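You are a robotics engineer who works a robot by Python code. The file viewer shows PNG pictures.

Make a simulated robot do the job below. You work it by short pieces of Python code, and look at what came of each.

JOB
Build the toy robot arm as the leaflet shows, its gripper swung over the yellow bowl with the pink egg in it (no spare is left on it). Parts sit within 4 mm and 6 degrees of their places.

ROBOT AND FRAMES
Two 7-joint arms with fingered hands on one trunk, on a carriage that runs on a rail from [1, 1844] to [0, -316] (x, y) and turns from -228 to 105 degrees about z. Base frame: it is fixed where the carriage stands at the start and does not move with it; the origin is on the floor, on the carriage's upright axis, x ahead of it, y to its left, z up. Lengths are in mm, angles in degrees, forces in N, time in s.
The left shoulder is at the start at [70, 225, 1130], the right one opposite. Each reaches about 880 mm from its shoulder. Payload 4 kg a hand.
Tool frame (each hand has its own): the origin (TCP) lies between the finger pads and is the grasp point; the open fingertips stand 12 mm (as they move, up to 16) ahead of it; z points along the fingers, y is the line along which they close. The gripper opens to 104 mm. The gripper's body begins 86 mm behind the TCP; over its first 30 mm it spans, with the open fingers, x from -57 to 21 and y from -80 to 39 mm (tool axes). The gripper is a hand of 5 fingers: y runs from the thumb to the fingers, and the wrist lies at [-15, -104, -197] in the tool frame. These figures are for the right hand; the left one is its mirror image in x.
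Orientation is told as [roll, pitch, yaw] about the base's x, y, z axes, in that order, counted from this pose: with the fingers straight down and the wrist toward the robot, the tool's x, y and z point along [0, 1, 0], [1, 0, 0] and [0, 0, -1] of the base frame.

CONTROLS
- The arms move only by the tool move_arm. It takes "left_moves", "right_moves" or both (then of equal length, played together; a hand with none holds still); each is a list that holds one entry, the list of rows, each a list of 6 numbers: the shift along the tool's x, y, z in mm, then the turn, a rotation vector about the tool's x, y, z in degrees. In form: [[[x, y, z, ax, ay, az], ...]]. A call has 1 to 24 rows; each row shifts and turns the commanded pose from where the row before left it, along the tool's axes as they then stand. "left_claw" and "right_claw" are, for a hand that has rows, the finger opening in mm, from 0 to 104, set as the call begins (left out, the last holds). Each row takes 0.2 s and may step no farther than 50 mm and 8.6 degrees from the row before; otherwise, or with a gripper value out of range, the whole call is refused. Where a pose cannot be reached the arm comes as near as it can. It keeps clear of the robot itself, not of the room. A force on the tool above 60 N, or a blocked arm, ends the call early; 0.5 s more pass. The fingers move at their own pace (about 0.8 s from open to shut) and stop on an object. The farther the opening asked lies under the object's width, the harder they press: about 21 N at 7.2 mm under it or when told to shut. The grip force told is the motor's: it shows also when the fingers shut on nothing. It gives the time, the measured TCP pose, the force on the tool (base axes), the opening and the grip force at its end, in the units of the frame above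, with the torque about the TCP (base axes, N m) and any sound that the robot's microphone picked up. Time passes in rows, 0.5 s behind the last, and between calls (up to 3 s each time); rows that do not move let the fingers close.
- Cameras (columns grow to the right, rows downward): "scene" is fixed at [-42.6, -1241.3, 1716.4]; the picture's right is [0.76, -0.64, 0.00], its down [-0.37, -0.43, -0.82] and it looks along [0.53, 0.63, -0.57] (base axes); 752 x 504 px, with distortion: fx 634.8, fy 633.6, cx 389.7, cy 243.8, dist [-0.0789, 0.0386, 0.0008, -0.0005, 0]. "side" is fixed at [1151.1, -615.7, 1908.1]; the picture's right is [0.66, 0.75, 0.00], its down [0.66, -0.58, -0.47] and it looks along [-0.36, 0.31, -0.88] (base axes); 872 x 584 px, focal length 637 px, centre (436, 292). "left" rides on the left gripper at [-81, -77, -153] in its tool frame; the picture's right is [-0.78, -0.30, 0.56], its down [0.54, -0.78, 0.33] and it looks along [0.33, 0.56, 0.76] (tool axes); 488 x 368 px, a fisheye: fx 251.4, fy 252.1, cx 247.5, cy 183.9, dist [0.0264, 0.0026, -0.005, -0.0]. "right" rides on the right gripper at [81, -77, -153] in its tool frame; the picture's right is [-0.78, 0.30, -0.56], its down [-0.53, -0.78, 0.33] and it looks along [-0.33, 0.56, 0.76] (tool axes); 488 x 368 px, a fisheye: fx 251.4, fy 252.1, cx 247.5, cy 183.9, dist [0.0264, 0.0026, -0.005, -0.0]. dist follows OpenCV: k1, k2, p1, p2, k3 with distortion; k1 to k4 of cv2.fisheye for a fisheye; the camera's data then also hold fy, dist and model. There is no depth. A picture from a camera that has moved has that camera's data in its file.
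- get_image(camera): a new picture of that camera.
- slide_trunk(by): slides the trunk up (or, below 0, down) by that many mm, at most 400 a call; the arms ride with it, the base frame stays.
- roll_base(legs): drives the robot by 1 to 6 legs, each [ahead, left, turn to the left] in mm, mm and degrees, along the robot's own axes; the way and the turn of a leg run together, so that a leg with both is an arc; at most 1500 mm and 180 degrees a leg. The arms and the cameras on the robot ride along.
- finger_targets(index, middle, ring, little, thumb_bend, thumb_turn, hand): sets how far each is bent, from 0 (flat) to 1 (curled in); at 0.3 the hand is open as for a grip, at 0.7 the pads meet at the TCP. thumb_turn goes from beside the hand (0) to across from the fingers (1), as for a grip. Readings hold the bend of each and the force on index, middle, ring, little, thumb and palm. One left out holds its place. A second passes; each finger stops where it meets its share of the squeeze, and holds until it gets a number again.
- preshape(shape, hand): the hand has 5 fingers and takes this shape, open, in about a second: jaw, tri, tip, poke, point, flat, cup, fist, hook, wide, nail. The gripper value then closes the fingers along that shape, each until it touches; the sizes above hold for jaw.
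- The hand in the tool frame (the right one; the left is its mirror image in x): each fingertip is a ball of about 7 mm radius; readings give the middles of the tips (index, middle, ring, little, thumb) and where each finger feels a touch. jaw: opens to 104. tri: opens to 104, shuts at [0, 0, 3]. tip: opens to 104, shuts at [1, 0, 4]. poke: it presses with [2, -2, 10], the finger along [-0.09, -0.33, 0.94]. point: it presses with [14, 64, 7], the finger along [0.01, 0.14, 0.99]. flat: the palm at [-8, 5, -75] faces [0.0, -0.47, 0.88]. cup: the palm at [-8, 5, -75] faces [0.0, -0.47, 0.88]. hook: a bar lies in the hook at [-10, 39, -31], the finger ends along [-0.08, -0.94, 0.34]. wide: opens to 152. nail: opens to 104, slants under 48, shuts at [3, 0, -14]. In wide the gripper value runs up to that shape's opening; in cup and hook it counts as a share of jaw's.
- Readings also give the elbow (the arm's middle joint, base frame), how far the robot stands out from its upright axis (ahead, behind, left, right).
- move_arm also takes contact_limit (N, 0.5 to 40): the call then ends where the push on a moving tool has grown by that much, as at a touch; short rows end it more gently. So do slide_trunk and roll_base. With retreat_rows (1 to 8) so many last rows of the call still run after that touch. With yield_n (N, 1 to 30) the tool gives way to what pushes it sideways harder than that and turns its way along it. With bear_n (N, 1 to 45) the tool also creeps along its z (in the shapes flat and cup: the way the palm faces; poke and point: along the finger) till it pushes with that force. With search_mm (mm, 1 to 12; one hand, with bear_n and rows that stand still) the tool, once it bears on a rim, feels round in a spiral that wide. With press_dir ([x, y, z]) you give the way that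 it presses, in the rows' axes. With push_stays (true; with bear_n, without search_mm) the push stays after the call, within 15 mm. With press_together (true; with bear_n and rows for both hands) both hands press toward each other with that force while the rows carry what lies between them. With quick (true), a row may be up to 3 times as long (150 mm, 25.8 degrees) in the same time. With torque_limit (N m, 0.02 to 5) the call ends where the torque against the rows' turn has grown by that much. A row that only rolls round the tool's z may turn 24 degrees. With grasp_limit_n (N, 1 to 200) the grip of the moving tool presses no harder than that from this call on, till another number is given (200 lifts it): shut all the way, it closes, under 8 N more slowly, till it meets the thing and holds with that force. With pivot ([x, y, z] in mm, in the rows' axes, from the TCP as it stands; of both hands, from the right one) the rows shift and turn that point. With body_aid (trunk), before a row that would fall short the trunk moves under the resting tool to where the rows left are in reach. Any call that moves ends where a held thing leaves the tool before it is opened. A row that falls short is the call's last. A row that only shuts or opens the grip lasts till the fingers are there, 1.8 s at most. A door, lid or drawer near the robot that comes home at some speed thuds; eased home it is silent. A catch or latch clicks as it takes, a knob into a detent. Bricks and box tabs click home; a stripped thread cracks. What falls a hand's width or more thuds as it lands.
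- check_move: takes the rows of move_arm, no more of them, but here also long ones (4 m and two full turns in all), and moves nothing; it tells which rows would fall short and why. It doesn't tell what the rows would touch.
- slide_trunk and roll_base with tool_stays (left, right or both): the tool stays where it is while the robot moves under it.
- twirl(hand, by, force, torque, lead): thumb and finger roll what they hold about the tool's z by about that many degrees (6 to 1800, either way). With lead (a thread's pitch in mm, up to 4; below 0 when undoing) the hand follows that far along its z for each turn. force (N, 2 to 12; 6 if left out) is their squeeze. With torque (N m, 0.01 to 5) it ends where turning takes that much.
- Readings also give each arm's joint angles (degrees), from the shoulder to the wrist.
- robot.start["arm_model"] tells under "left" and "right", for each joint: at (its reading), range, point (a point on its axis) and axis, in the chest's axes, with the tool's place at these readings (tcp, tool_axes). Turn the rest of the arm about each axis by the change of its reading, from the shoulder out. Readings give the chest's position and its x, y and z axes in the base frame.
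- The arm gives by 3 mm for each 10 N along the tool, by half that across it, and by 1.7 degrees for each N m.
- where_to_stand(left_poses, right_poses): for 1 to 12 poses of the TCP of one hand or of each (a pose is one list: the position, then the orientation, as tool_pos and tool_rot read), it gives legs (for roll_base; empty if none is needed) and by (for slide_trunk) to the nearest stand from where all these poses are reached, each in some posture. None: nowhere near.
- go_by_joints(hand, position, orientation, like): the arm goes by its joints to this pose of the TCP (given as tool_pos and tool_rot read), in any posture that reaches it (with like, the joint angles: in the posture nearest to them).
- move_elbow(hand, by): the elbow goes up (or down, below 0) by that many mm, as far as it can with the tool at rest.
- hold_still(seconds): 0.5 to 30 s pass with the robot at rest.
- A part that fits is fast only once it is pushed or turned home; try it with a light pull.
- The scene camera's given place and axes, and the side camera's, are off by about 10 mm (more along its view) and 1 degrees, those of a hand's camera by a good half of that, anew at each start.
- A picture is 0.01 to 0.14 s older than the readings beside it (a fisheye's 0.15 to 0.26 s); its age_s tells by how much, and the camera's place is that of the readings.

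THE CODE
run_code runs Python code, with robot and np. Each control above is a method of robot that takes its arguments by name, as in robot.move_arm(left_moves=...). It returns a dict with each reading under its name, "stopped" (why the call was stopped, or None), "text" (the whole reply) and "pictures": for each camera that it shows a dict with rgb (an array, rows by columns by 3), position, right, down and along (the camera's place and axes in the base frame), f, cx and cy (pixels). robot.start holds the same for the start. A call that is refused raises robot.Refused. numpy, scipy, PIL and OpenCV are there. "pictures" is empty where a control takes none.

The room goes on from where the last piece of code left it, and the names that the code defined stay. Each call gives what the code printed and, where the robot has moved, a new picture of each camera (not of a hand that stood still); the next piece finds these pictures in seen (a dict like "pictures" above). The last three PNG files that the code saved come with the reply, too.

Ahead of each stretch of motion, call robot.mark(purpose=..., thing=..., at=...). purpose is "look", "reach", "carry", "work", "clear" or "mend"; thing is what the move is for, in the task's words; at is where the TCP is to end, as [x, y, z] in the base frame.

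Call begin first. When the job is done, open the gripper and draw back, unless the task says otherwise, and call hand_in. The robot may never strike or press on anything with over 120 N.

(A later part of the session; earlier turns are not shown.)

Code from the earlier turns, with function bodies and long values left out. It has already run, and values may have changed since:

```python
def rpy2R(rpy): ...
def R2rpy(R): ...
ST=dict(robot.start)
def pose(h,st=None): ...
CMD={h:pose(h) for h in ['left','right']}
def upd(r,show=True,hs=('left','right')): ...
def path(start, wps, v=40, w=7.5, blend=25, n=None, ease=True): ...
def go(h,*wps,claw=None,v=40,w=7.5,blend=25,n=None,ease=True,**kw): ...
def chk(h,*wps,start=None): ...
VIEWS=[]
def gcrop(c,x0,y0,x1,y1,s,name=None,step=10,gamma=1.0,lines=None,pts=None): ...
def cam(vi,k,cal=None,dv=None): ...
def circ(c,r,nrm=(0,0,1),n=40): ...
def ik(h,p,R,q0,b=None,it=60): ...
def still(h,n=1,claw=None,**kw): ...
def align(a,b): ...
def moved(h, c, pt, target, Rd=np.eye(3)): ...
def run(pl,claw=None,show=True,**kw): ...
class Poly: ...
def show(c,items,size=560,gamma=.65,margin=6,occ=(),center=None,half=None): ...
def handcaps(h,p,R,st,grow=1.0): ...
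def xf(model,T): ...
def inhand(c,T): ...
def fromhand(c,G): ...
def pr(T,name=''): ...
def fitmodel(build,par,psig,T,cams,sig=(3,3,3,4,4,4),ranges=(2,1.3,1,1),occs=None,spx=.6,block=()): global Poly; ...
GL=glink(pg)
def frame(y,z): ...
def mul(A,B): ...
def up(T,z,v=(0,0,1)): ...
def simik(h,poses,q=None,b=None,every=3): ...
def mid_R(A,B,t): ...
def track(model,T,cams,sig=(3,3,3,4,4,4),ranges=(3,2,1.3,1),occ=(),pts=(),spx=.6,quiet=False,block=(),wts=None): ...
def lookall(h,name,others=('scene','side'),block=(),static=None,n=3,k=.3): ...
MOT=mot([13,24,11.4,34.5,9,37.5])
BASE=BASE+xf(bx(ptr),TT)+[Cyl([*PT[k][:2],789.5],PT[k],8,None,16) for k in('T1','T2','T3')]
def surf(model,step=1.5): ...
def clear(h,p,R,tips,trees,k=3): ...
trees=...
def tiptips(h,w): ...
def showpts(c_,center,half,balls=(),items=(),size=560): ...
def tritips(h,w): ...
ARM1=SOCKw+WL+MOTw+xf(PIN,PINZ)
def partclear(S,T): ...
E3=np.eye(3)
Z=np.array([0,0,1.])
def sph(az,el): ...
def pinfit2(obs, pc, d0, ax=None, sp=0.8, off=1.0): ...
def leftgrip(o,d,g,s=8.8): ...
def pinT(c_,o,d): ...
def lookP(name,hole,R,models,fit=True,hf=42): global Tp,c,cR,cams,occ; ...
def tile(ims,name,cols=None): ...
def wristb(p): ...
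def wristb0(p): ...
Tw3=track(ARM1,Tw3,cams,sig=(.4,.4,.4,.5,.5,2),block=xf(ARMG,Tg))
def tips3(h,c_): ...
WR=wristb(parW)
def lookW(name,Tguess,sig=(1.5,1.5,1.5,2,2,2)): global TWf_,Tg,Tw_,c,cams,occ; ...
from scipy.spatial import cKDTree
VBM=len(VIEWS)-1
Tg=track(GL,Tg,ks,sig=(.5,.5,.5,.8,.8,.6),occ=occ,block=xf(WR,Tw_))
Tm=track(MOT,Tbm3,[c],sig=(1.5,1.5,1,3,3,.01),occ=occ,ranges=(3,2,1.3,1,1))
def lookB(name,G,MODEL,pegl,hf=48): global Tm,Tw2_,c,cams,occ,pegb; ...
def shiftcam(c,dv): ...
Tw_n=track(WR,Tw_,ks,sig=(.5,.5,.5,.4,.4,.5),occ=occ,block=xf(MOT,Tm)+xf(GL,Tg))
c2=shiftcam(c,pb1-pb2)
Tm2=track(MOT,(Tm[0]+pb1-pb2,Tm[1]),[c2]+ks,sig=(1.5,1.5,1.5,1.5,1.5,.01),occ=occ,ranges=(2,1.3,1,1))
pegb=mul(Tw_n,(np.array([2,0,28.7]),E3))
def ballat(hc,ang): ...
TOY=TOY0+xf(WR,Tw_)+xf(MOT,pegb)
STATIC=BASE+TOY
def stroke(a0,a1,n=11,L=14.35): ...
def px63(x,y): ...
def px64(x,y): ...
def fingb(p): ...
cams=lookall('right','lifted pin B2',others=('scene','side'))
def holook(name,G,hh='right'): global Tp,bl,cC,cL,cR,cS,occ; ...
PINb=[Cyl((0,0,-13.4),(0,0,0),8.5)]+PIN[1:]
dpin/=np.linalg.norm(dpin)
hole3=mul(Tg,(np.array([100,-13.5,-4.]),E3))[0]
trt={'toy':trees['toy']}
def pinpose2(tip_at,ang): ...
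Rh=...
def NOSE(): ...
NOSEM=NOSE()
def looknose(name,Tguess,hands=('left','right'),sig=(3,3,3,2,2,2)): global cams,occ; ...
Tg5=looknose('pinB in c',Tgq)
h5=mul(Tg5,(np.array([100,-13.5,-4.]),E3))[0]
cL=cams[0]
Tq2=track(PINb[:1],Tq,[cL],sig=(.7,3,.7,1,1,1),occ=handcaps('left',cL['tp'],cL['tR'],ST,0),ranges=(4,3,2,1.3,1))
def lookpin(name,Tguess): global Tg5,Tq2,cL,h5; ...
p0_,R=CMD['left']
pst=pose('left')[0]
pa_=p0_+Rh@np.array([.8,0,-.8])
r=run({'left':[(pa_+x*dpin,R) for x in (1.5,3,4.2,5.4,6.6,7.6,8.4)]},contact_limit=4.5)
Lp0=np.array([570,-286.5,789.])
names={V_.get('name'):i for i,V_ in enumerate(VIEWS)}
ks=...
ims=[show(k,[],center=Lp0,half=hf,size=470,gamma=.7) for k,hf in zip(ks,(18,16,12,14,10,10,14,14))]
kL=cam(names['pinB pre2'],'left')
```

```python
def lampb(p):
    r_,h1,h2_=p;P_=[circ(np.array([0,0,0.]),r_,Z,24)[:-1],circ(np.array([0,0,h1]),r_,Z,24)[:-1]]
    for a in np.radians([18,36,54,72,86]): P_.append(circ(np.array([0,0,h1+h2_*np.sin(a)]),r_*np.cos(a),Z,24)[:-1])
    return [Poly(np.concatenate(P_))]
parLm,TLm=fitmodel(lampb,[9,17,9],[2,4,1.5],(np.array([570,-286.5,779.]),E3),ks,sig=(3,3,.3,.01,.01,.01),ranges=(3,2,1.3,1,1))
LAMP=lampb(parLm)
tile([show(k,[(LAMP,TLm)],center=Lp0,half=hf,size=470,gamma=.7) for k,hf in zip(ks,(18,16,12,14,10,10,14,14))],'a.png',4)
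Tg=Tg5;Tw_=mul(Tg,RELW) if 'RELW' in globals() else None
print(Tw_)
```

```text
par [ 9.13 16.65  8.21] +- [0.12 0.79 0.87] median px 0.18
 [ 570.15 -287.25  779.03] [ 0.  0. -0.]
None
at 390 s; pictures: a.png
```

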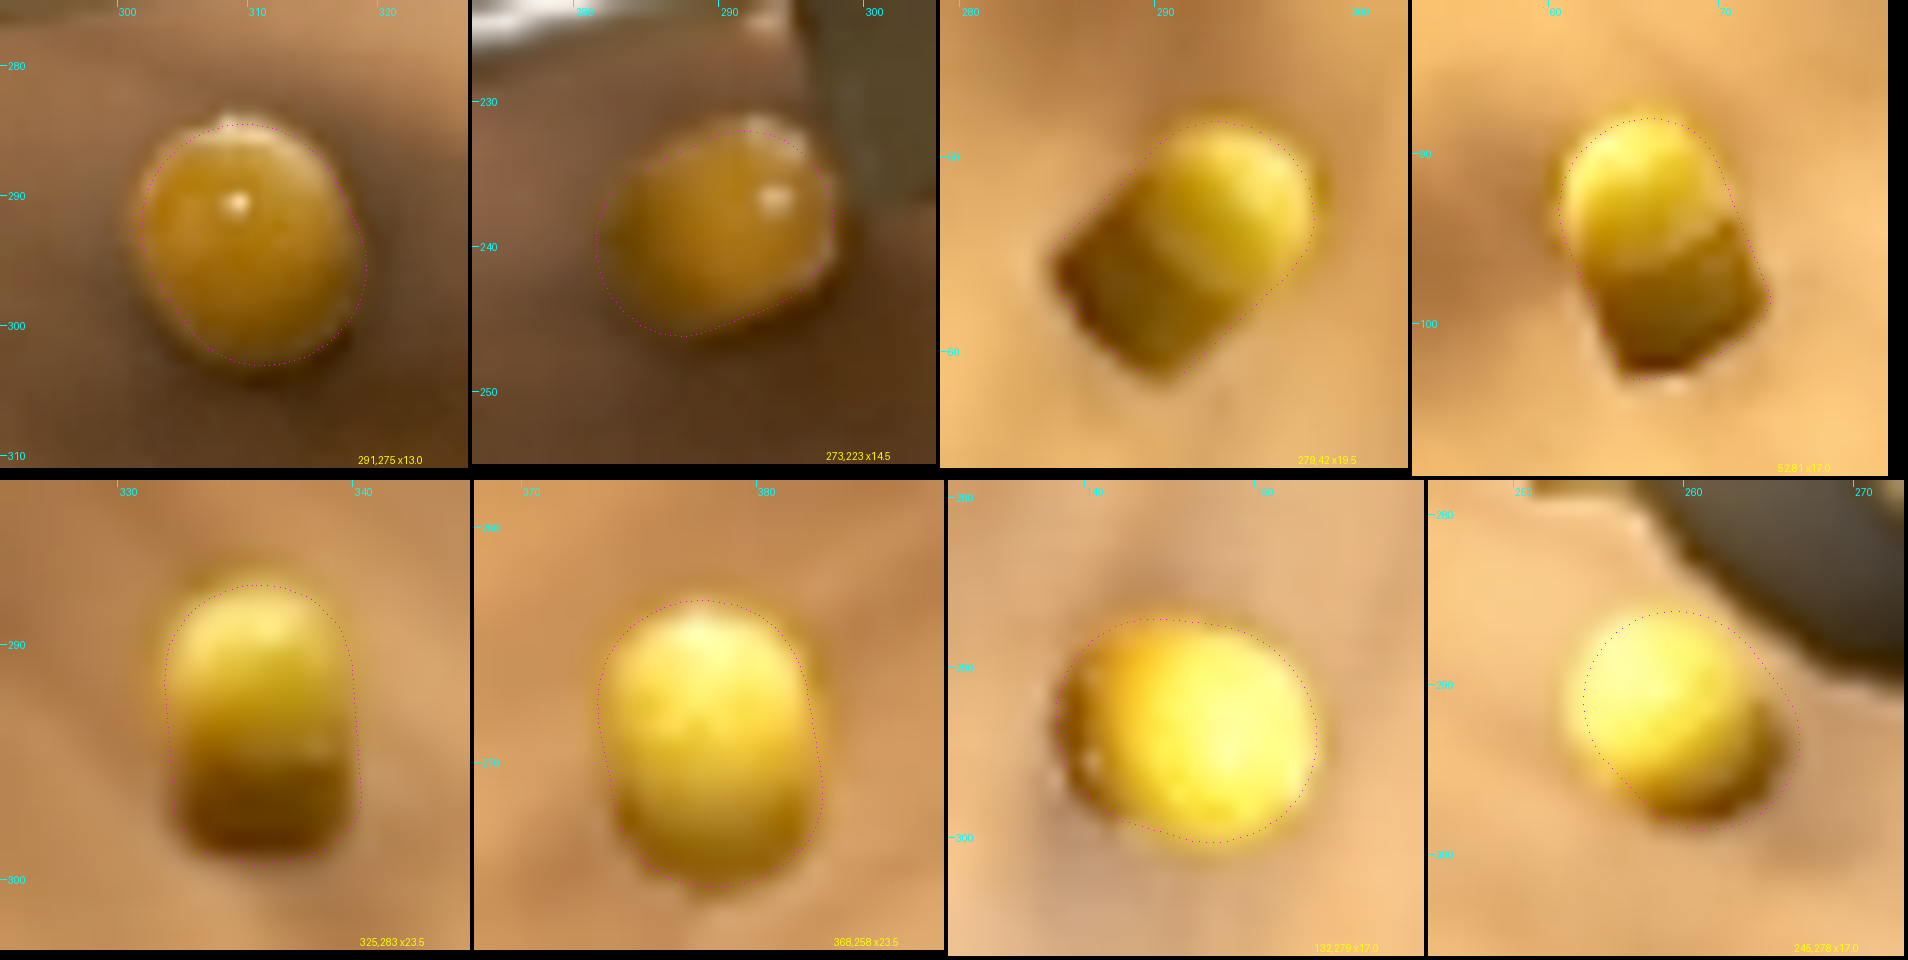

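```python
def procr(A,B):
    a,b=A.mean(0),B.mean(0);U_,S_,Vt_=np.linalg.svd((B-b).T@(A-a));R=U_@np.diag([1,1,np.linalg.det(U_@Vt_)])@Vt_;return b-R@a,R
n0=len(GL)+len(MOT)
RELW=procr(np.concatenate([B.V for B in WR]),np.concatenate([B.V for B in NOSEM[n0:n0+len(WR)]]));pr(RELW)
Tw_=mul(Tg,RELW)
PIN3=xf(PINb,(np.array([100,-14,-4.]),frame(np.array([1.,0,0]),np.array([0,1.,0]))))
NOSEP=NOSEM+PIN3+xf(PINb,(np.array([0,-14,0.]),frame(np.array([1.,0,0]),np.array([0,1.,0]))))
def settoy(T,extra=()):
    global TOY,STATIC
    TOY=xf(ARM1,Tw3)+xf(NOSEP+list(extra),T);STATIC=BASE+TOY;trees['toy']=cKDTree(surf(TOY));trt['toy']=trees['toy']
settoy(Tg)
pegl=mul(Tw_,(np.array([47,0,27.7]),E3));print(pegl[0])
qR0=np.array(ST['right_joint angles'])
for yw in (45,70,90,110):
  for pt_ in (0,-12):
    R=rpy2R([0,pt_,yw]);out=[]
    for z in (14.5,40):
        p=TLm[0]+[0,0,z];out.append(clear('right',p,R,tritips('right',34),dict(trt,base=trees['base']),1))
    q,e,_=ik('right',TLm[0]+[0,0,14.5],R,qR0,None,80)
    p=pegl[0]+[0,0,14.5];q2,e2,_=ik('right',p,R,q,None,80)
    print(yw,pt_,q.round(),out,'| place',q2.round(),clear('right',p,R,tritips('right',30),trt,3))
```

```text
[99.96  0.02 -3.39] [-0.01  1.04  0.42]
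[ 515.33 -246.41  974.03]
45 0 [ 64.  34. -80.  99.  50. -56.  31.] [{'toy': [(28.8, 'wrist')], 'base': [(16.6, 'midM')]}, {'toy': [(19.8, 'wrist')], 'base': [(31.3, 'midD')]}] | place [ 83.  29. -72. 110.  64. -78.  42.] {'toy': [(-5.3, 'midM'), (-4.2, 'midD'), (-1.1, 'ringP')]}
45 -12 [ 56.  38. -76. 104.  36. -46.  37.] [{'toy': [(47.9, 'palm1')], 'base': [(21.7, 'midM')]}, {'toy': [(27.4, 'palm1')], 'base': [(34.1, 'midD')]}] | place [ 75.  33. -68. 119.  51. -72.  45.] {'toy': [(-3.6, 'midM'), (-3.1, 'midD'), (2.0, 'thD')]}
70 0 [ 64.  33. -78.  91.  74. -51.  -9.] [{'toy': [(41.6, 'palm1')], 'base': [(27.8, 'litP')]}, {'toy': [(21.6, 'palm1')], 'base': [(37.4, 'midD')]}] | place [ 82.  31. -71. 104.  81. -69.   9.] {'toy': [(-2.9, 'ringP'), (-1.9, 'ringM'), (1.1, 'litP')]}
70 -12 [ 59.  39. -75.  94.  78. -38. -16.] [{'toy': [(48.7, 'palm1')], 'base': [(31.2, 'midM')]}, {'toy': [(27.6, 'palm1')], 'base': [(39.8, 'midD')]}] | place [ 77.  37. -69. 110.  77. -57.   9.] {'toy': [(0.3, 'thD'), (1.7, 'ringP'), (2.7, 'ringM')]}
90 0 [ 63.  30. -73.  82.  90. -60. -41.] [{'toy': [(42.3, 'palm1')], 'base': [(29.0, 'litP')]}, {'toy': [(21.5, 'palm1')], 'base': [(44.4, 'midD')]}] | place [ 80.  28. -68.  96.  94. -73. -18.] {'toy': [(0.7, 'litP'), (1.7, 'litM'), (2.4, 'midD')]}
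90 -12 [ 56.  33. -65.  82.  98. -55. -52.] [{'toy': [(49.3, 'palm1')], 'base': [(31.6, 'litP')]}, {'toy': [(28.5, 'palm1')], 'base': [(46.6, 'midD')]}] | place [ 73.  33. -63. 100.  97. -63. -23.] {'toy': [(0.7, 'thD'), (3.6, 'ringP'), (3.8, 'litP')]}
110 0 [ 64.  24. -70.  71.  98. -73. -65.] [{'toy': [(42.0, 'palm2')], 'base': [(33.1, 'litP')]}, {'toy': [(21.1, 'palm2')], 'base': [(43.8, 'thD')]}] | place [ 80.  24. -66.  87. 104. -81. -41.] {'toy': [(2.6, 'midD'), (3.0, 'idxD'), (4.8, 'thD')]}
110 -12 [ 58.  24. -61.  67. 105. -74. -75.] [{'toy': [(49.4, 'palm2')], 'base': [(34.1, 'litP')]}, {'toy': [(28.2, 'palm2')], 'base': [(42.3, 'thD')]}] | place [ 72.  26. -58.  87. 108. -78. -46.] {'toy': [(0.5, 'thD'), (5.6, 'litP'), (6.3, 'litM')]}
at 390 s; pictures: none, as the robot has not moved
```

```python
Rl1=rpy2R([-14,0,92]);pkl=TLm[0]+[0,0,14.3]-Rl1@np.array([0,0,3.4])-[0,0,3.3]
Rl2=rpy2R([-14,0,98])
print(clear('right',pegl[0]+(pkl-TLm[0]),Rl2,tritips('right',30),trt,5))
p0_,R=CMD['right']
wa=(p0_+45*dpin+[0,0,-5],R);wb=(np.array([570,-335,868.]),Rl1)
PRr=path(CMD['right'],[wa,wb],v=30,w=8,blend=20)
pL0,RL0_=CMD['left'];park=(np.array([535,-60,1025.]),rpy2R([-44,4,13]))
PLl=path(CMD['left'],[(pL0-45*dpin+[0,0,10],RL0_),park],v=26,blend=20)
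print(len(PRr),len(PLl),chk('right',*PRr)[:30],chk('left',*PLl)[:30])
print([clear('right',*b,tiptips('right',4),trt,1)['toy'][0] for b in PRr])
print([clear('left',*b,tiptips('left',28),trt,1)['toy'][0] for b in PLl])
print(clear('right',*wb,tritips('right',104),dict(trt,base=trees['base']),2))
wc=(pkl+[0,0,24],Rl1)
print([clear('right',*b,tritips('right',60),trt,1)['toy'][0] for b in path(wb,[(pkl+[0,-8,38],Rl1),wc],v=15)])
simik('right',PRr,every=3)
```

```text
{'toy': [(0.9, 'idxD'), (4.1, 'midD'), (5.2, 'thD'), (12.7, 'litP'), (12.9, 'idxM')]}
16 8 every row is in reach
right fi every row is in reach
left fin
[(16.4, 'idxD'), (37.9, 'th2'), (45.8, 'idxD'), (47.6, 'idxD'), (49.7, 'idxD'), (50.2, 'idxM'), (49.9, 'idxM'), (49.1, 'idxP'), (46.6, 'idxP'), (44.4, 'idxP'), (42.7, 'idxP'), (39.0, 'palm1'), (32.7, 'palm1'), (28.4, 'palm1'), (27.3, 'palm1'), (27.9, 'palm1')]
[(5.9, 'idxD'), (26.0, 'idxD'), (47.8, 'thD'), (68.9, 'thD'), (91.2, 'thD'), (114.0, 'thD'), (137.2, 'thD'), (146.5, 'thD')]
{'toy': [(27.9, 'palm1'), (28.2, 'midP')], 'base': [(79.3, 'midD'), (80.0, 'thD')]}
[(26.0, 'palm1'), (26.3, 'palm1'), (21.4, 'palm2'), (17.2, 'palm2'), (18.1, 'palm3'), (20.2, 'palm3')]
[ 571. -275.  942.] [ 50.  45. -56. 108.  65. -36.  69.] e 0 elbow [ 328. -731.  981.] wrist [ 503. -468. 1034.]
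[ 576. -308.  928.] [ 54.  48. -59. 103.  83. -36.  39.] e 0 elbow [ 326. -746. 1001.] wrist [ 527. -498. 1035.]
[ 574. -315.  913.] [ 57.  46. -59.  99.  91. -44.  11.] e 0 elbow [ 339. -734. 1006.] wrist [ 547. -493. 1045.]
[ 573. -322.  897.] [ 60.  44. -61.  97.  91. -51.  -9.] e 0 elbow [ 352. -722. 1011.] wrist [ 556. -478. 1056.]
[ 571. -329.  881.] [ 62.  42. -64.  98.  87. -57. -26.] e 0 elbow [ 362. -713. 1019.] wrist [ 552. -458. 1063.]
[ 570. -335.  868.] [ 64.  41. -67. 100.  82. -60. -38.] e 0 elbow [ 368. -708. 1024.] wrist [ 540. -441. 1063.]
at 390 s; pictures: scene, side
```

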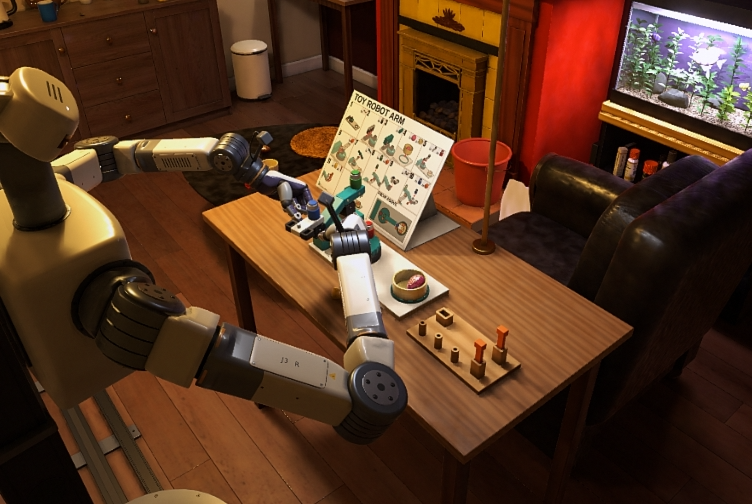

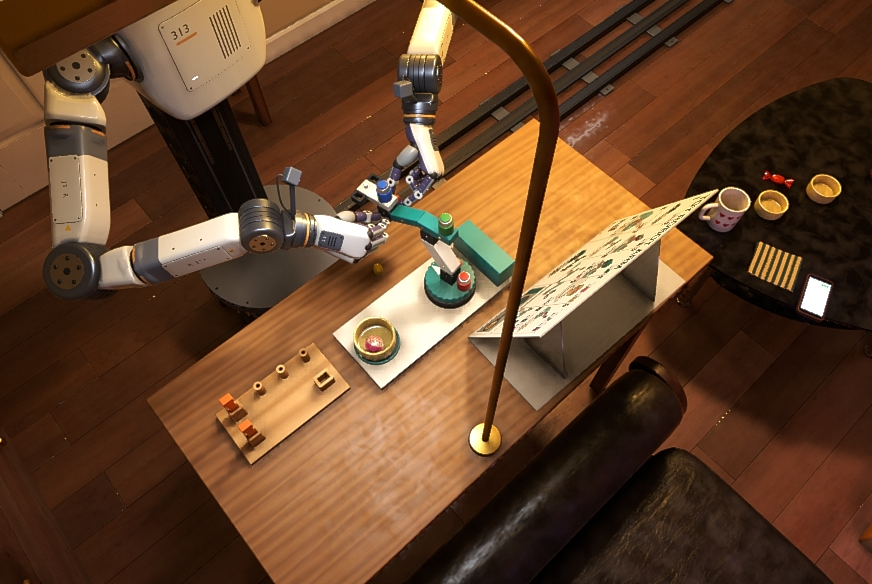

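```python
robot.mark(purpose='clear',thing='pin',at=list(map(float,park[0])))
pLr=(pL0-.8*dpin,RL0_)
run({'left':[pLr,pLr]},{'left':24},show=False)
PLl=path(pLr,[(pL0-45*dpin+[0,0,8],RL0_),park],v=22,blend=20)
pkl=pkl+[0,0,.8]
robot.mark(purpose='reach',thing='yellow lamp',at=list(map(float,pkl)))
run({'left':PLl,'right':PRr},show=False)
upd(robot.preshape(shape='tri',hand='right'),False)
wc=(pkl+[0,0,26],Rl1)
go('right',(pkl+[0,-12,38],Rl1),wc,v=16,blend=10,claw=36)
cams=lookall('right','over lamp',others=('left','side','scene'));c=cams[0]
occ=handcaps('right',c['tp'],c['tR'],ST,2)+handcaps('left',*pose('left'),ST,4)
TLm2=track(LAMP,TLm,[c],sig=(2,2,.3,.01,.01,.01),occ=occ);pr(TLm2)
Tg6=track(NOSEP,Tg,cams[1:],sig=(2,2,2,2,2,2),occ=occ,ranges=(4,3,2,1.3,1,1));pr(Tg6)
bl=tips3(c) if False else np.array(ST['right_fingertips'],float)[[0,1,4]]@c['tR'].T+c['tp']
tile([showpts(c,TLm2[0]+[0,0,20],50,bl,[(LAMP,TLm2)],size=640),show(cams[1],[(NOSEP,Tg6)],center=hole3+[-10,0,15],half=50,size=640),show(cams[2],[(NOSEP,Tg6)],center=hole3+[-10,0,15],half=30,size=640)],'a.png')
```

```text
t 397.6 right [569.6, -290.7, 820.3] [-13.8, 0.5, 91.9] F [-1.1, 0.1, 0.0] M [-0.01, -0.01, -0.01] w 31.7 gf 0.0 ff [0.1, 0.0, 0.0, 0.1, 0.1, 0.1]
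reloc2 [ 0.28  2.15 -0.3  -0.21  0.29 -0.9 ] n 1129 scores [233, 230, 215, 168, 164]
reloc2 [ 1.28 -1.04 -1.25  0.15  0.38  0.11] n 1030 scores [474, 473, 473, 473, 472]
seen-cmd [ 0.82 -1.27 -0.45]
track [-0.34  2.73 -0.03 -0.   -0.   -0.  ] +- [0.31 0.25 0.29 0.01 0.01 0.01] n/med [(36, 0.3)]
 [ 569.81 -284.52  779.01] [ 0.  0. -0.]
track [ 0.19 -1.06 -0.38 -0.22 -0.13 -0.29] +- [0.05 0.09 0.07 0.11 0.05 0.04] n/med [(785, 0.4), (814, 0.36), (656, 0.27)]
 [ 660.29 -216.07  955.04] [  -1.2     1.95 -168.42]
at 398 s; pictures: scene, right, left, side, a.png
```

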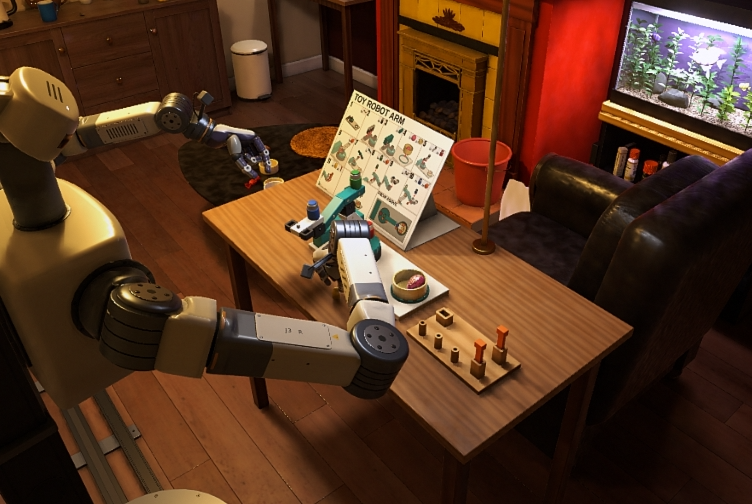

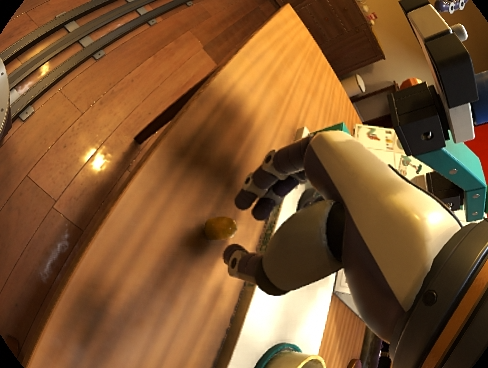

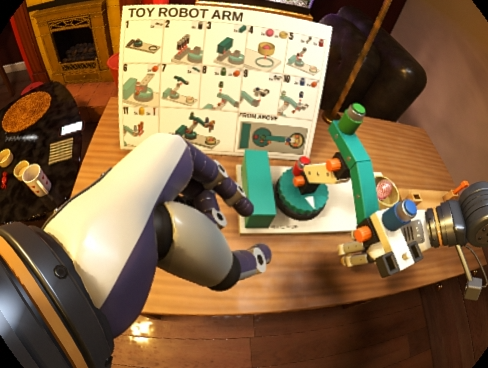

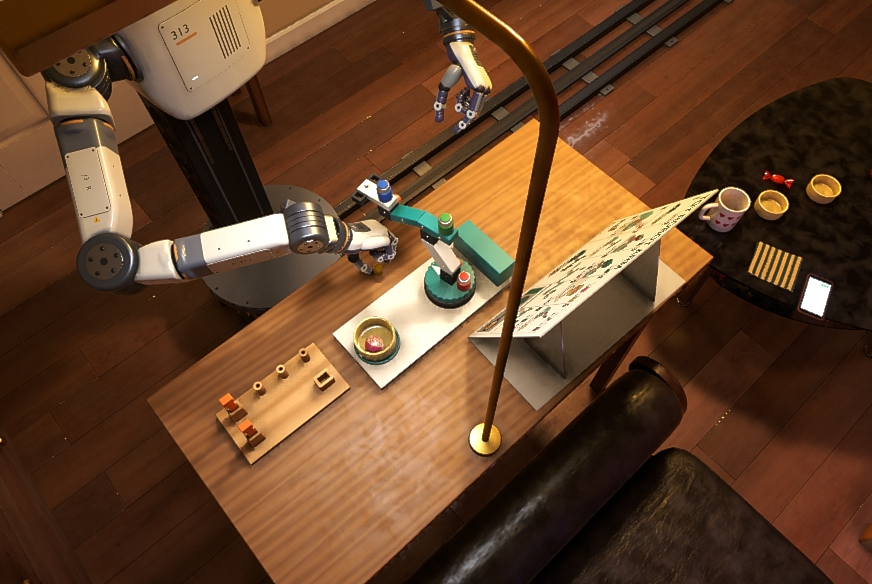

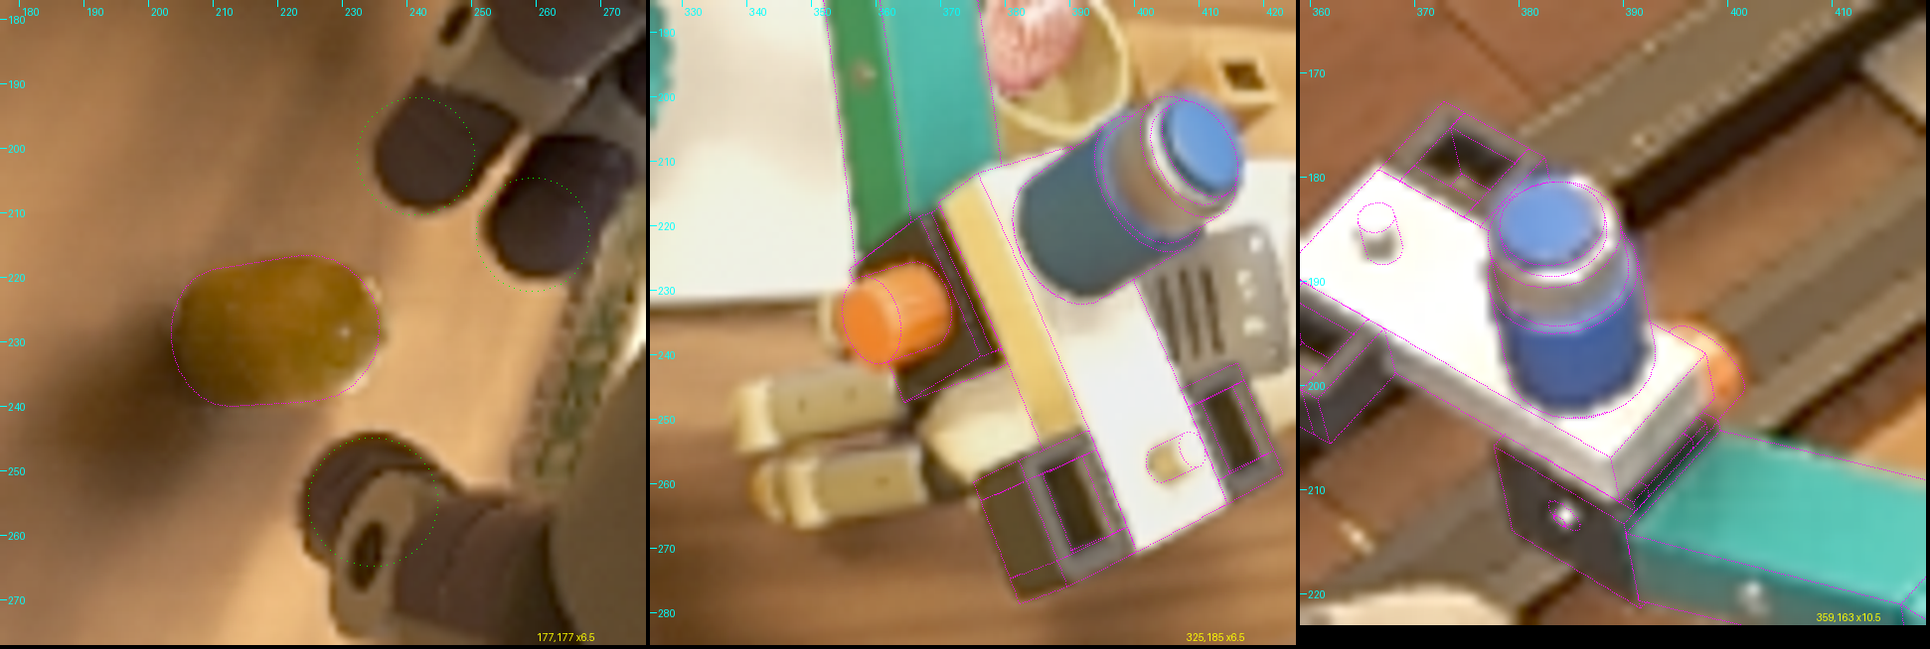

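```python
Tg=Tg6;Tw_=mul(Tg,RELW);settoy(Tg)
mid_=c['tp']+c['tR']@np.array([0,-1.0,3.4])
tg=moved('right',c,mid_,TLm2[0]+[0,0,11.8]);print(tg[0]-CMD['right'][0])
r=go('right',up(tg,17),tg,v=8,blend=4,contact_limit=3)
r=still('right',2,claw=0,grasp_limit_n=12);print(r['right_fingertips'],r.get('right_touch'))
cams=lookall('right','lamp gripped',others=('side',),block=xf(LAMP,TLm2));c=cams[0]
occ=handcaps('right',c['tp'],c['tR'],ST,1)
Tl=track(LAMP,TLm2,[c],sig=(2,2,.7,3,3,.01),occ=occ,ranges=(4,3,2,1.3,1,1));pr(Tl)
Gl=inhand(c,Tl);print(Gl[0],Gl[1][:,2])
bl=np.array(ST['right_fingertips'],float)[[0,1,4]]@c['tR'].T+c['tp']
tile([showpts(c,Tl[0]+[0,0,15],40,bl,[(LAMP,Tl)],size=700)],'a.png')
```

```text
[ -1.16   5.05 -25.58]
STOPPED: stopped in row 5 (right hand): the force on the tool changed by as much as was asked; the commanded pose now lies on the row's line, as far along as the tool got
t 399.7 right [569.8, -285.8, 795.3] [-13.9, 0.3, 91.8] F [0.7, -0.2, 1.5] M [0.05, 0.03, 0.02] w 35.9 gf 0.0 ff [2.0, 0.1, 0.1, 0.1, 0.0, 0.0]
t 401.5 right [569.5, -286.1, 795.3] [-13.8, 0.4, 91.7] F [0.1, 0.1, 2.8] M [0.04, 0.01, 0.02] w 10.7 gf 11.9 ff [7.2, 6.0, 0.1, 0.1, 10.9, 0.1]
[[8.3, 10.8, 3.2], [-9.2, 10.1, 3.1], [-24.9, -6.5, -59.8], [-36.6, -7.9, -66.6], [0.4, -15.2, 3.3]] [[6.9, 8.2, 5.8], [-4.9, 6.9, 3.2], None, None, [0.0, -10.6, 3.6]]
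reloc2 [-1.24 -0.75 -0.84 -0.13  0.1   0.07] n 1162 scores [156, 150, 149, 149, 94]
seen-cmd [-0.43 -4.86 -1.25]
track [-0.05 -1.88 -0.12  1.53  1.   -0.  ] +- [0.73 0.83 0.66 2.51 2.43 0.01] n/med [(10, 0.42)]
 [ 569.76 -286.4   778.89] [1.53 1.   0.01]
[ 1.61  0.76 15.21] [-0.25 -0.04 -0.97]
at 401 s; pictures: scene, right, side, a.png
```

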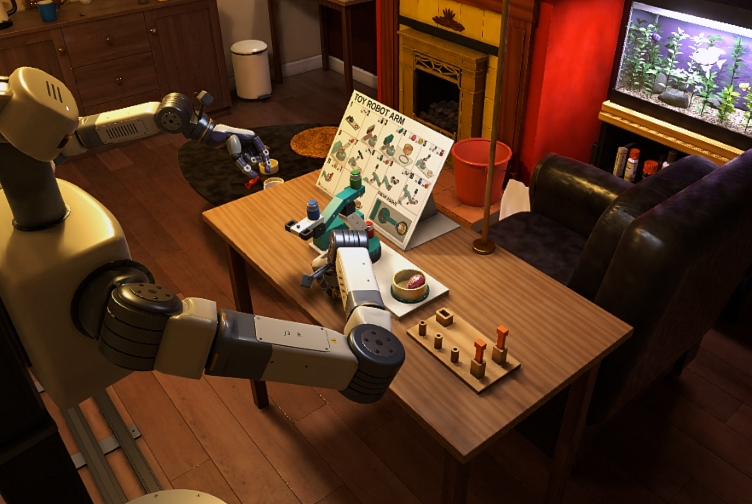

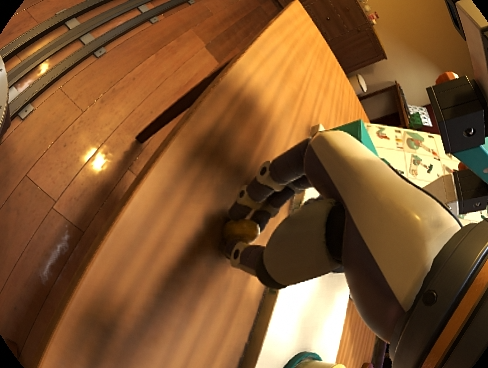

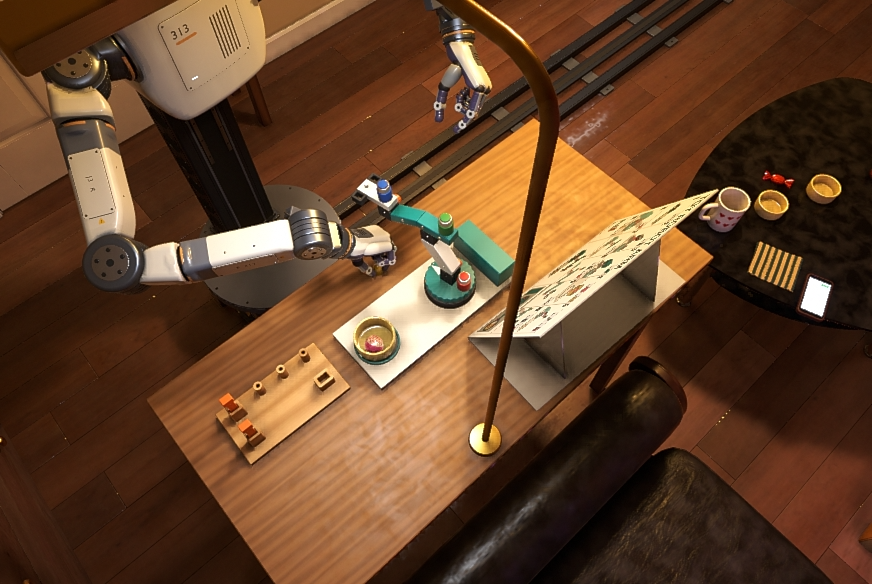

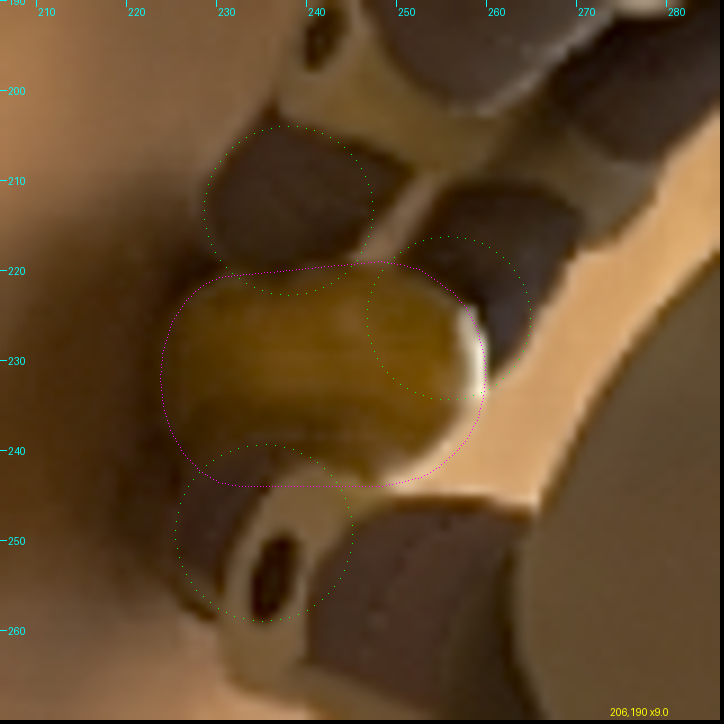

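```python
p0_,R=CMD['right']
run({'right':[(p0_+[0,0,.3],R),(p0_+[0,0,1],R),(p0_+[0,0,3.3],R)]},{'right':22},show=False)
r=still('right',2,claw=0,grasp_limit_n=12);print(r['right_fingertips'],r.get('right_touch'))
cams=lookall('right','lamp gripped 2',others=('side',),block=xf(LAMP,TLm2));c=cams[0]
occ=handcaps('right',c['tp'],c['tR'],ST,0)
Gq=(Gl[0]+c['tR'].T@np.array([0,0,-2.8]),Gl[1])
Tl=track(LAMP,fromhand(c,Gq),[c],sig=(1,1,1,2,2,.01),occ=occ,ranges=(3,2,1.3,1,1));pr(Tl)
Gl2=inhand(c,Tl);print(Gl2[0],Gl2[1][:,2])
bl=np.array(ST['right_fingertips'],float)[[0,1,4]]@c['tR'].T+c['tp']
tile([showpts(c,Tl[0]+[0,0,15],40,bl,[(LAMP,Tl)],size=700)],'a.png')
```

```text
t 404.4 right [568.6, -285.4, 797.6] [-13.7, 0.4, 91.8] F [0.6, 0.5, 0.1] M [0.01, 0.03, 0.02] w 12.2 gf 11.1 ff [3.3, 4.0, 0.0, 0.1, 8.5, 0.0]
[[8.5, 11.8, 3.8], [-7.9, 11.7, 4.1], [-24.9, -6.9, -58.8], [-36.9, -8.8, -64.7], [0.3, -13.4, 1.5]] [[6.1, 7.8, 5.4], [-6.4, 8.0, 3.3], None, None, [0.0, -8.4, 3.6]]
reloc2 [-0.12  0.6  -0.41 -0.1   0.25  0.  ] n 1114 scores [149, 149, 142, 140, 95]
seen-cmd [ 0.53 -2.6  -1.71]
track [-0.37  0.51  0.32 -0.67  0.34  0.  ] +- [0.6  0.56 0.73 1.64 1.72 0.01] n/med [(15, 0.15)]
 [ 570.31 -283.64  779.24] [ 0.85  1.48 -0.06]
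[ 2.54  1.3  17.54] [-0.26 -0.02 -0.97]
at 404 s; pictures: scene, side, a.png
```

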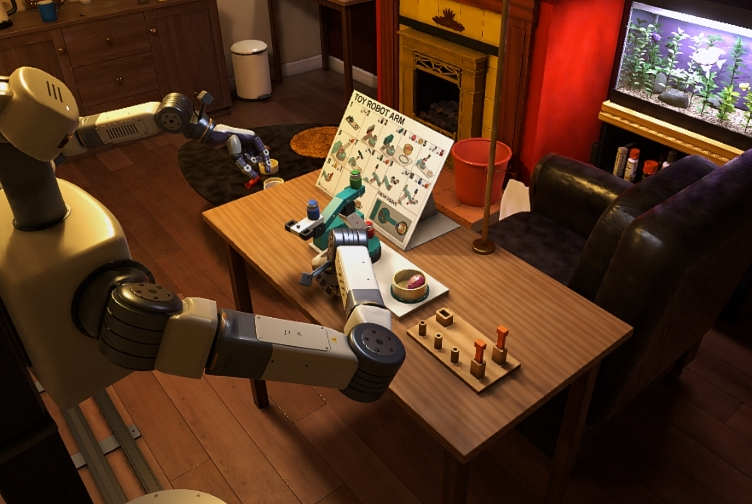

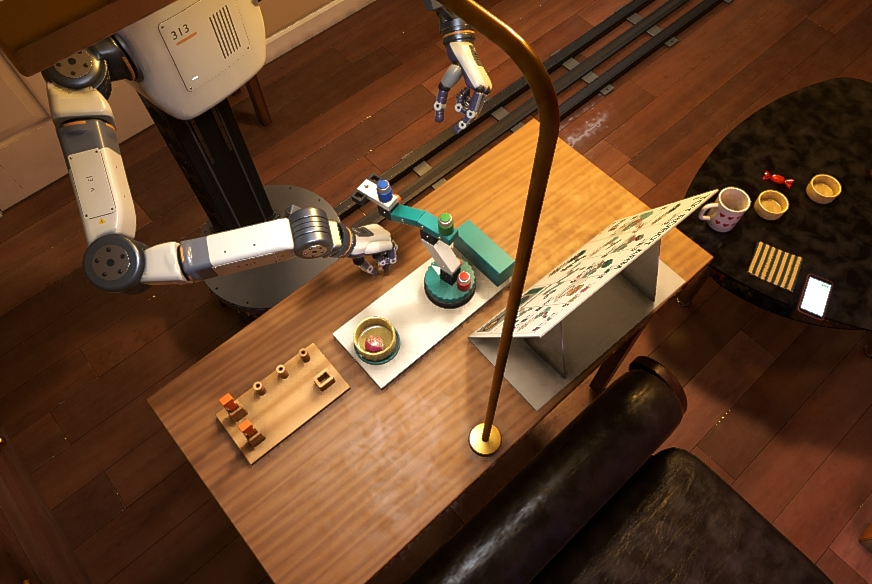

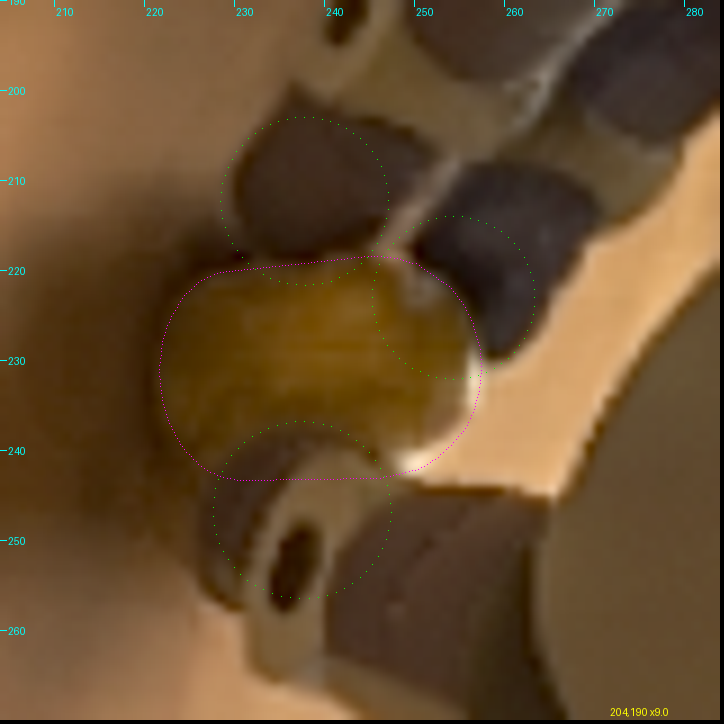

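```python
dl=np.array([-.25,-.02,-.968]);dl/=np.linalg.norm(dl)
Gl=(np.array([3.0,1.1,17.4]),frame(np.array([0,1,0.])-dl[1]*dl,dl))
pegl=mul(Tw_,(np.array([47,0,27.7]),E3));zu=pegl[1][:,2];print(pegl[0],zu)
Rpl=align(Rl2@dl,zu)@Rl2;ppl=pegl[0]-Rpl@Gl[0];print(R2rpy(Rpl))
p0_,R=CMD['right']
wps=[(p0_+[0,-8,16],R),(np.array([572,-362,850.]),R),(np.array([545,-362,1015.]),mid_R(R,Rpl,.7)),(ppl+[0,-10,42],Rpl),(ppl+17*zu,Rpl)]
pl=path(CMD['right'],wps,v=34,blend=16)
tipsR=np.array(ST['right_fingertips'],float);ls=surf(LAMP,2.)
cl_=[(clear('right',*b,tipsR,trt,1)['toy'][0],partclear(ls,mul(b,Gl))['toy']) for b in pl];print(cl_);print(chk('right',*pl)[:30])
if min(x[0][0] for x in cl_)>10 and min(x[1] for x in cl_)>5:
    robot.mark(purpose='carry',thing='yellow lamp',at=list(map(float,ppl)))
    run({'right':pl})
    lookB('lamp over peg',Gl,LAMP,(47,0,27.7),hf=40)
    print(ST['right_fingertips'],ST['right_touch'])
```

```text
[ 515.31 -246.66  973.44] [-0.05 -0.03  1.  ]
[-17.39  -0.26  97.94]
[((25.4, 'palm3'), 116.6), ((38.3, 'palm2'), 115.6), ((53.8, 'palm1'), 124.2), ((50.3, 'palm1'), 116.5), ((47.3, 'palm1'), 98.1), ((41.5, 'idxP'), 83.4), ((45.6, 'idxP'), 78.9), ((61.5, 'idxM'), 78.0), ((55.2, 'idxM'), 61.5), ((37.9, 'midM'), 40.3), ((26.9, 'midD'), 32.1), ((20.4, 'midD'), 20.9), ((14.8, 'idxD'), 8.0)]
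every row is in reach
right fi
t 407.7 right [512.1, -251.1, 1009.2] [-17.0, 0.0, 97.7] F [0.6, -0.3, 0.1] M [0.02, 0.0, -0.01] w 11.6 gf 11.7 ff [4.7, 6.3, 0.0, 0.0, 10.8, 0.0]
reloc2 [ 0.49 -0.9  -0.04  0.22 -0.02 -0.02] n 629 scores [173, 173, 161, 161, 160]
reloc2 [ 1.16 -1.71 -1.23  0.18  0.27  0.08] n 971 scores [468, 467, 467, 467, 467]
seen-cmd [ 0.61 -3.61  2.14]
track [ 0.6   0.03  0.34 -0.76 -0.72 -0.  ] +- [0.58 0.59 0.75 2.21 2.58 0.01] n/med [(11, 0.28)]
track [-2.39 -0.82  3.71  0.06  0.07 -0.24] +- [0.28 0.31 0.5  0.21 0.31 0.18] n/med [(269, 0.32)]
 [ 560.14 -236.87  951.95] [  -1.27    2.95 -168.27]
part-peg [-2.76  3.62 15.65] [ 0.01 -0.02  1.  ]
[[8.5, 11.8, 3.8], [-8.3, 11.2, 4.4], [-25.1, -3.6, -66.9], [-36.5, -5.0, -71.1], [-0.2, -14.2, 2.8]] [[6.3, 7.8, 4.8], [-5.8, 8.2, 2.8], None, None, [0.2, -8.0, 3.5]]
at 408 s; pictures: scene, right, side, a.png
```

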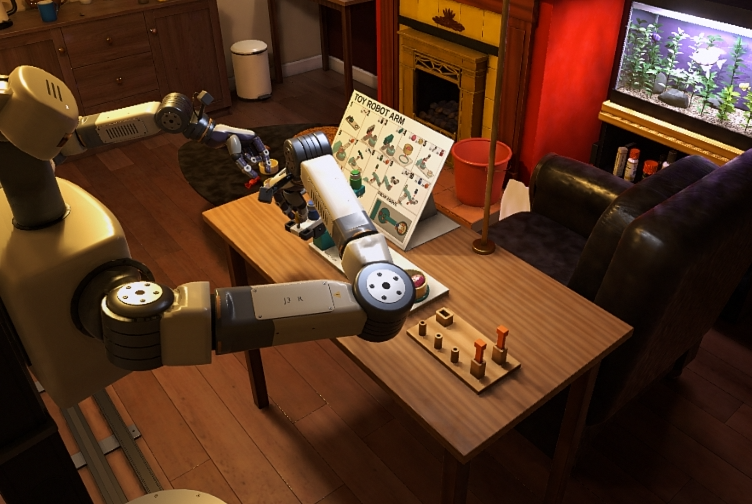

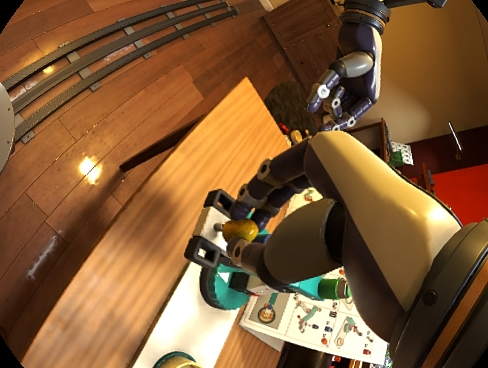

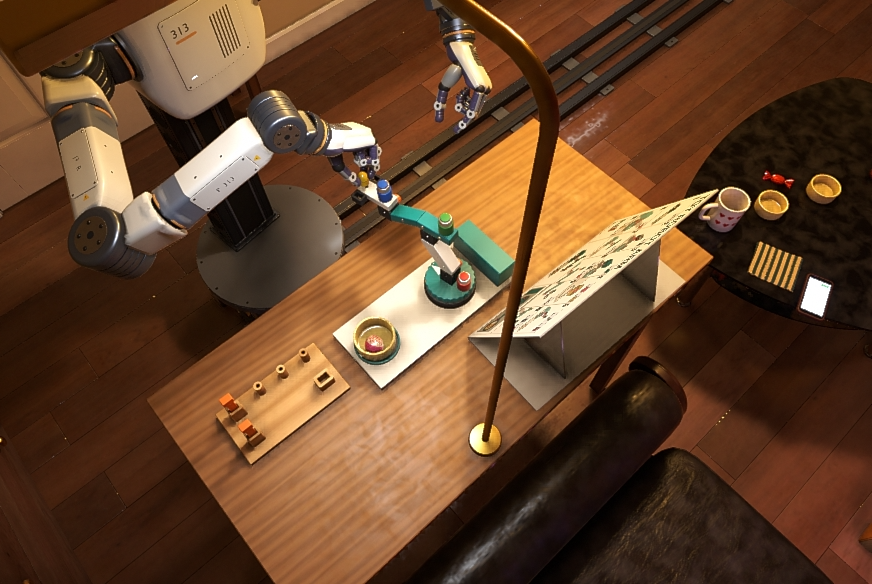

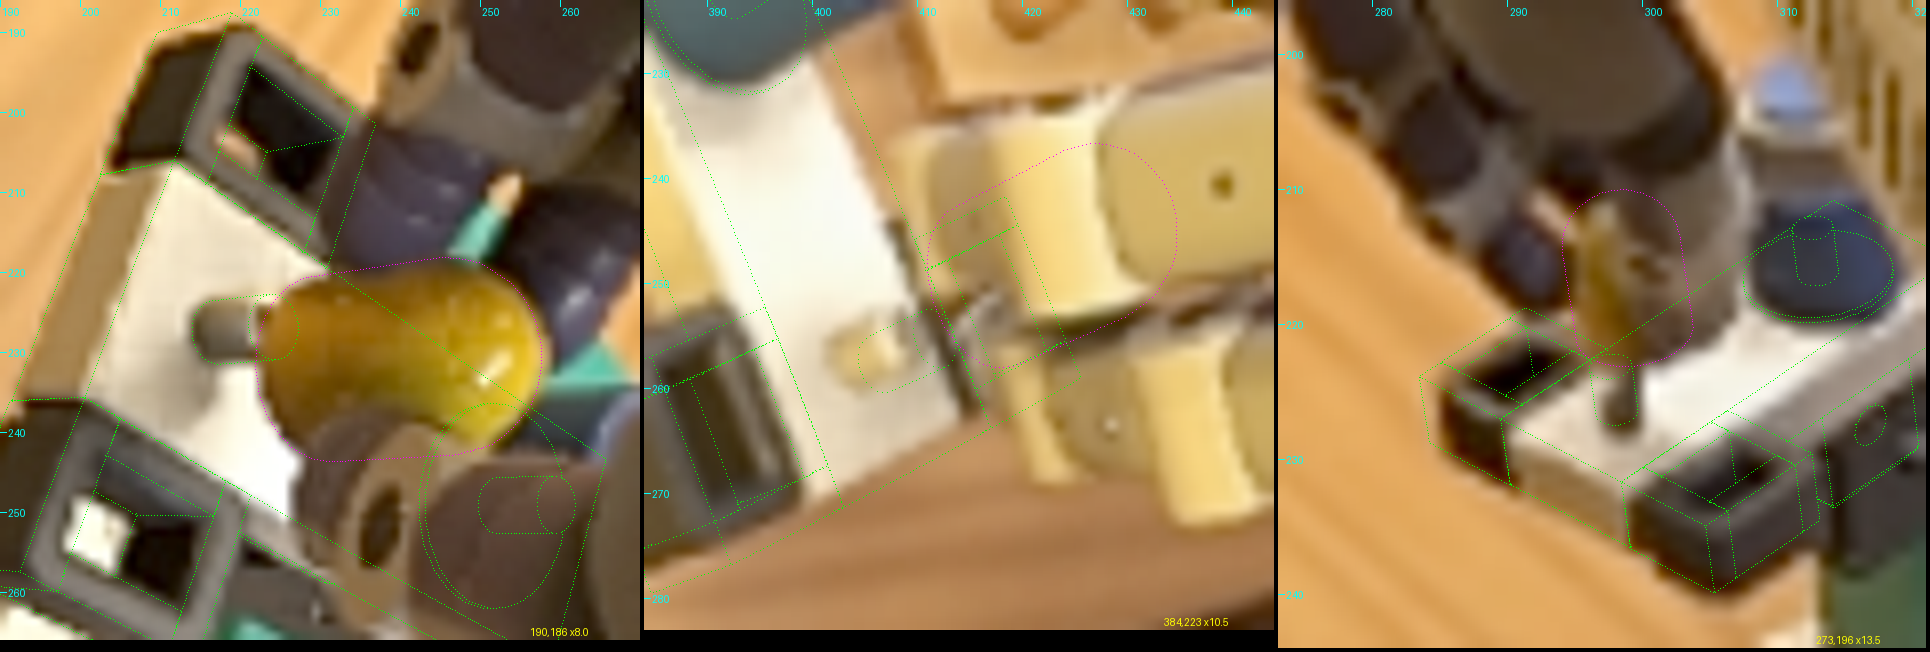

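```python
def refine(MODEL,Tm,pegl_,c,ks,hfs=(40,30,18,18),zc=15):
    global Tw_n,c2,Tm2,pegb
    Tw_n=track(WR,Tw_,ks,sig=(.5,.5,.5,.4,.4,.5),occ=occ,block=xf(MODEL,Tm)+xf(NOSEM[:len(GL)+3]+NOSEM[-3:],Tg));pr(Tw_n)
    pt=(np.array(pegl_,float),E3);pb2=mul(Tw2_,pt)[0];pb1=mul(Tw_n,pt)[0]
    ray_=pb2-c['position'];ray_/=np.linalg.norm(ray_);dv=pb1-pb2;print('shift',dv,'along ray',dv@ray_)
    for k_ in (0,1):
        dvv=dv-(1-k_)*(dv@ray_)*ray_
        print(k_,'part-peg',Tw_n[1].T@(Tm[0]+dvv-pb1))
    dvv=dv-.5*(dv@ray_)*ray_
    c2=shiftcam(c,dvv);pegb=mul(Tw_n,pt)
    Tm2=(Tm[0]+dvv,Tm[1])
    tile([show(k,[(MODEL,Tm2),(WR,Tw_n,(0,255,0))],center=pegb[0]+[0,0,zc],half=h_,size=640,gamma=.55) for k,h_ in zip([c2]+ks,hfs)],'a.png',2)
refine(LAMP,Tm,(47,0,27.7),c,[cams[1],cams[2],cams[3]])
```

```text
track [-0.21 -0.48 -0.44 -0.28  0.27 -0.35] +- [0.13 0.18 0.15 0.25 0.2  0.17] n/med [(197, 0.33), (185, 0.3), (186, 0.24)]
 [ 562.32 -236.53  947.81] [  -0.98    2.68 -168.36]
shift [ 2.25  0.58 -3.92] along ray 4.266067877441578
0 part-peg [-0.36  5.12 18.91]
1 part-peg [-2.7   3.69 15.64]
at 408 s; pictures: a.png
```

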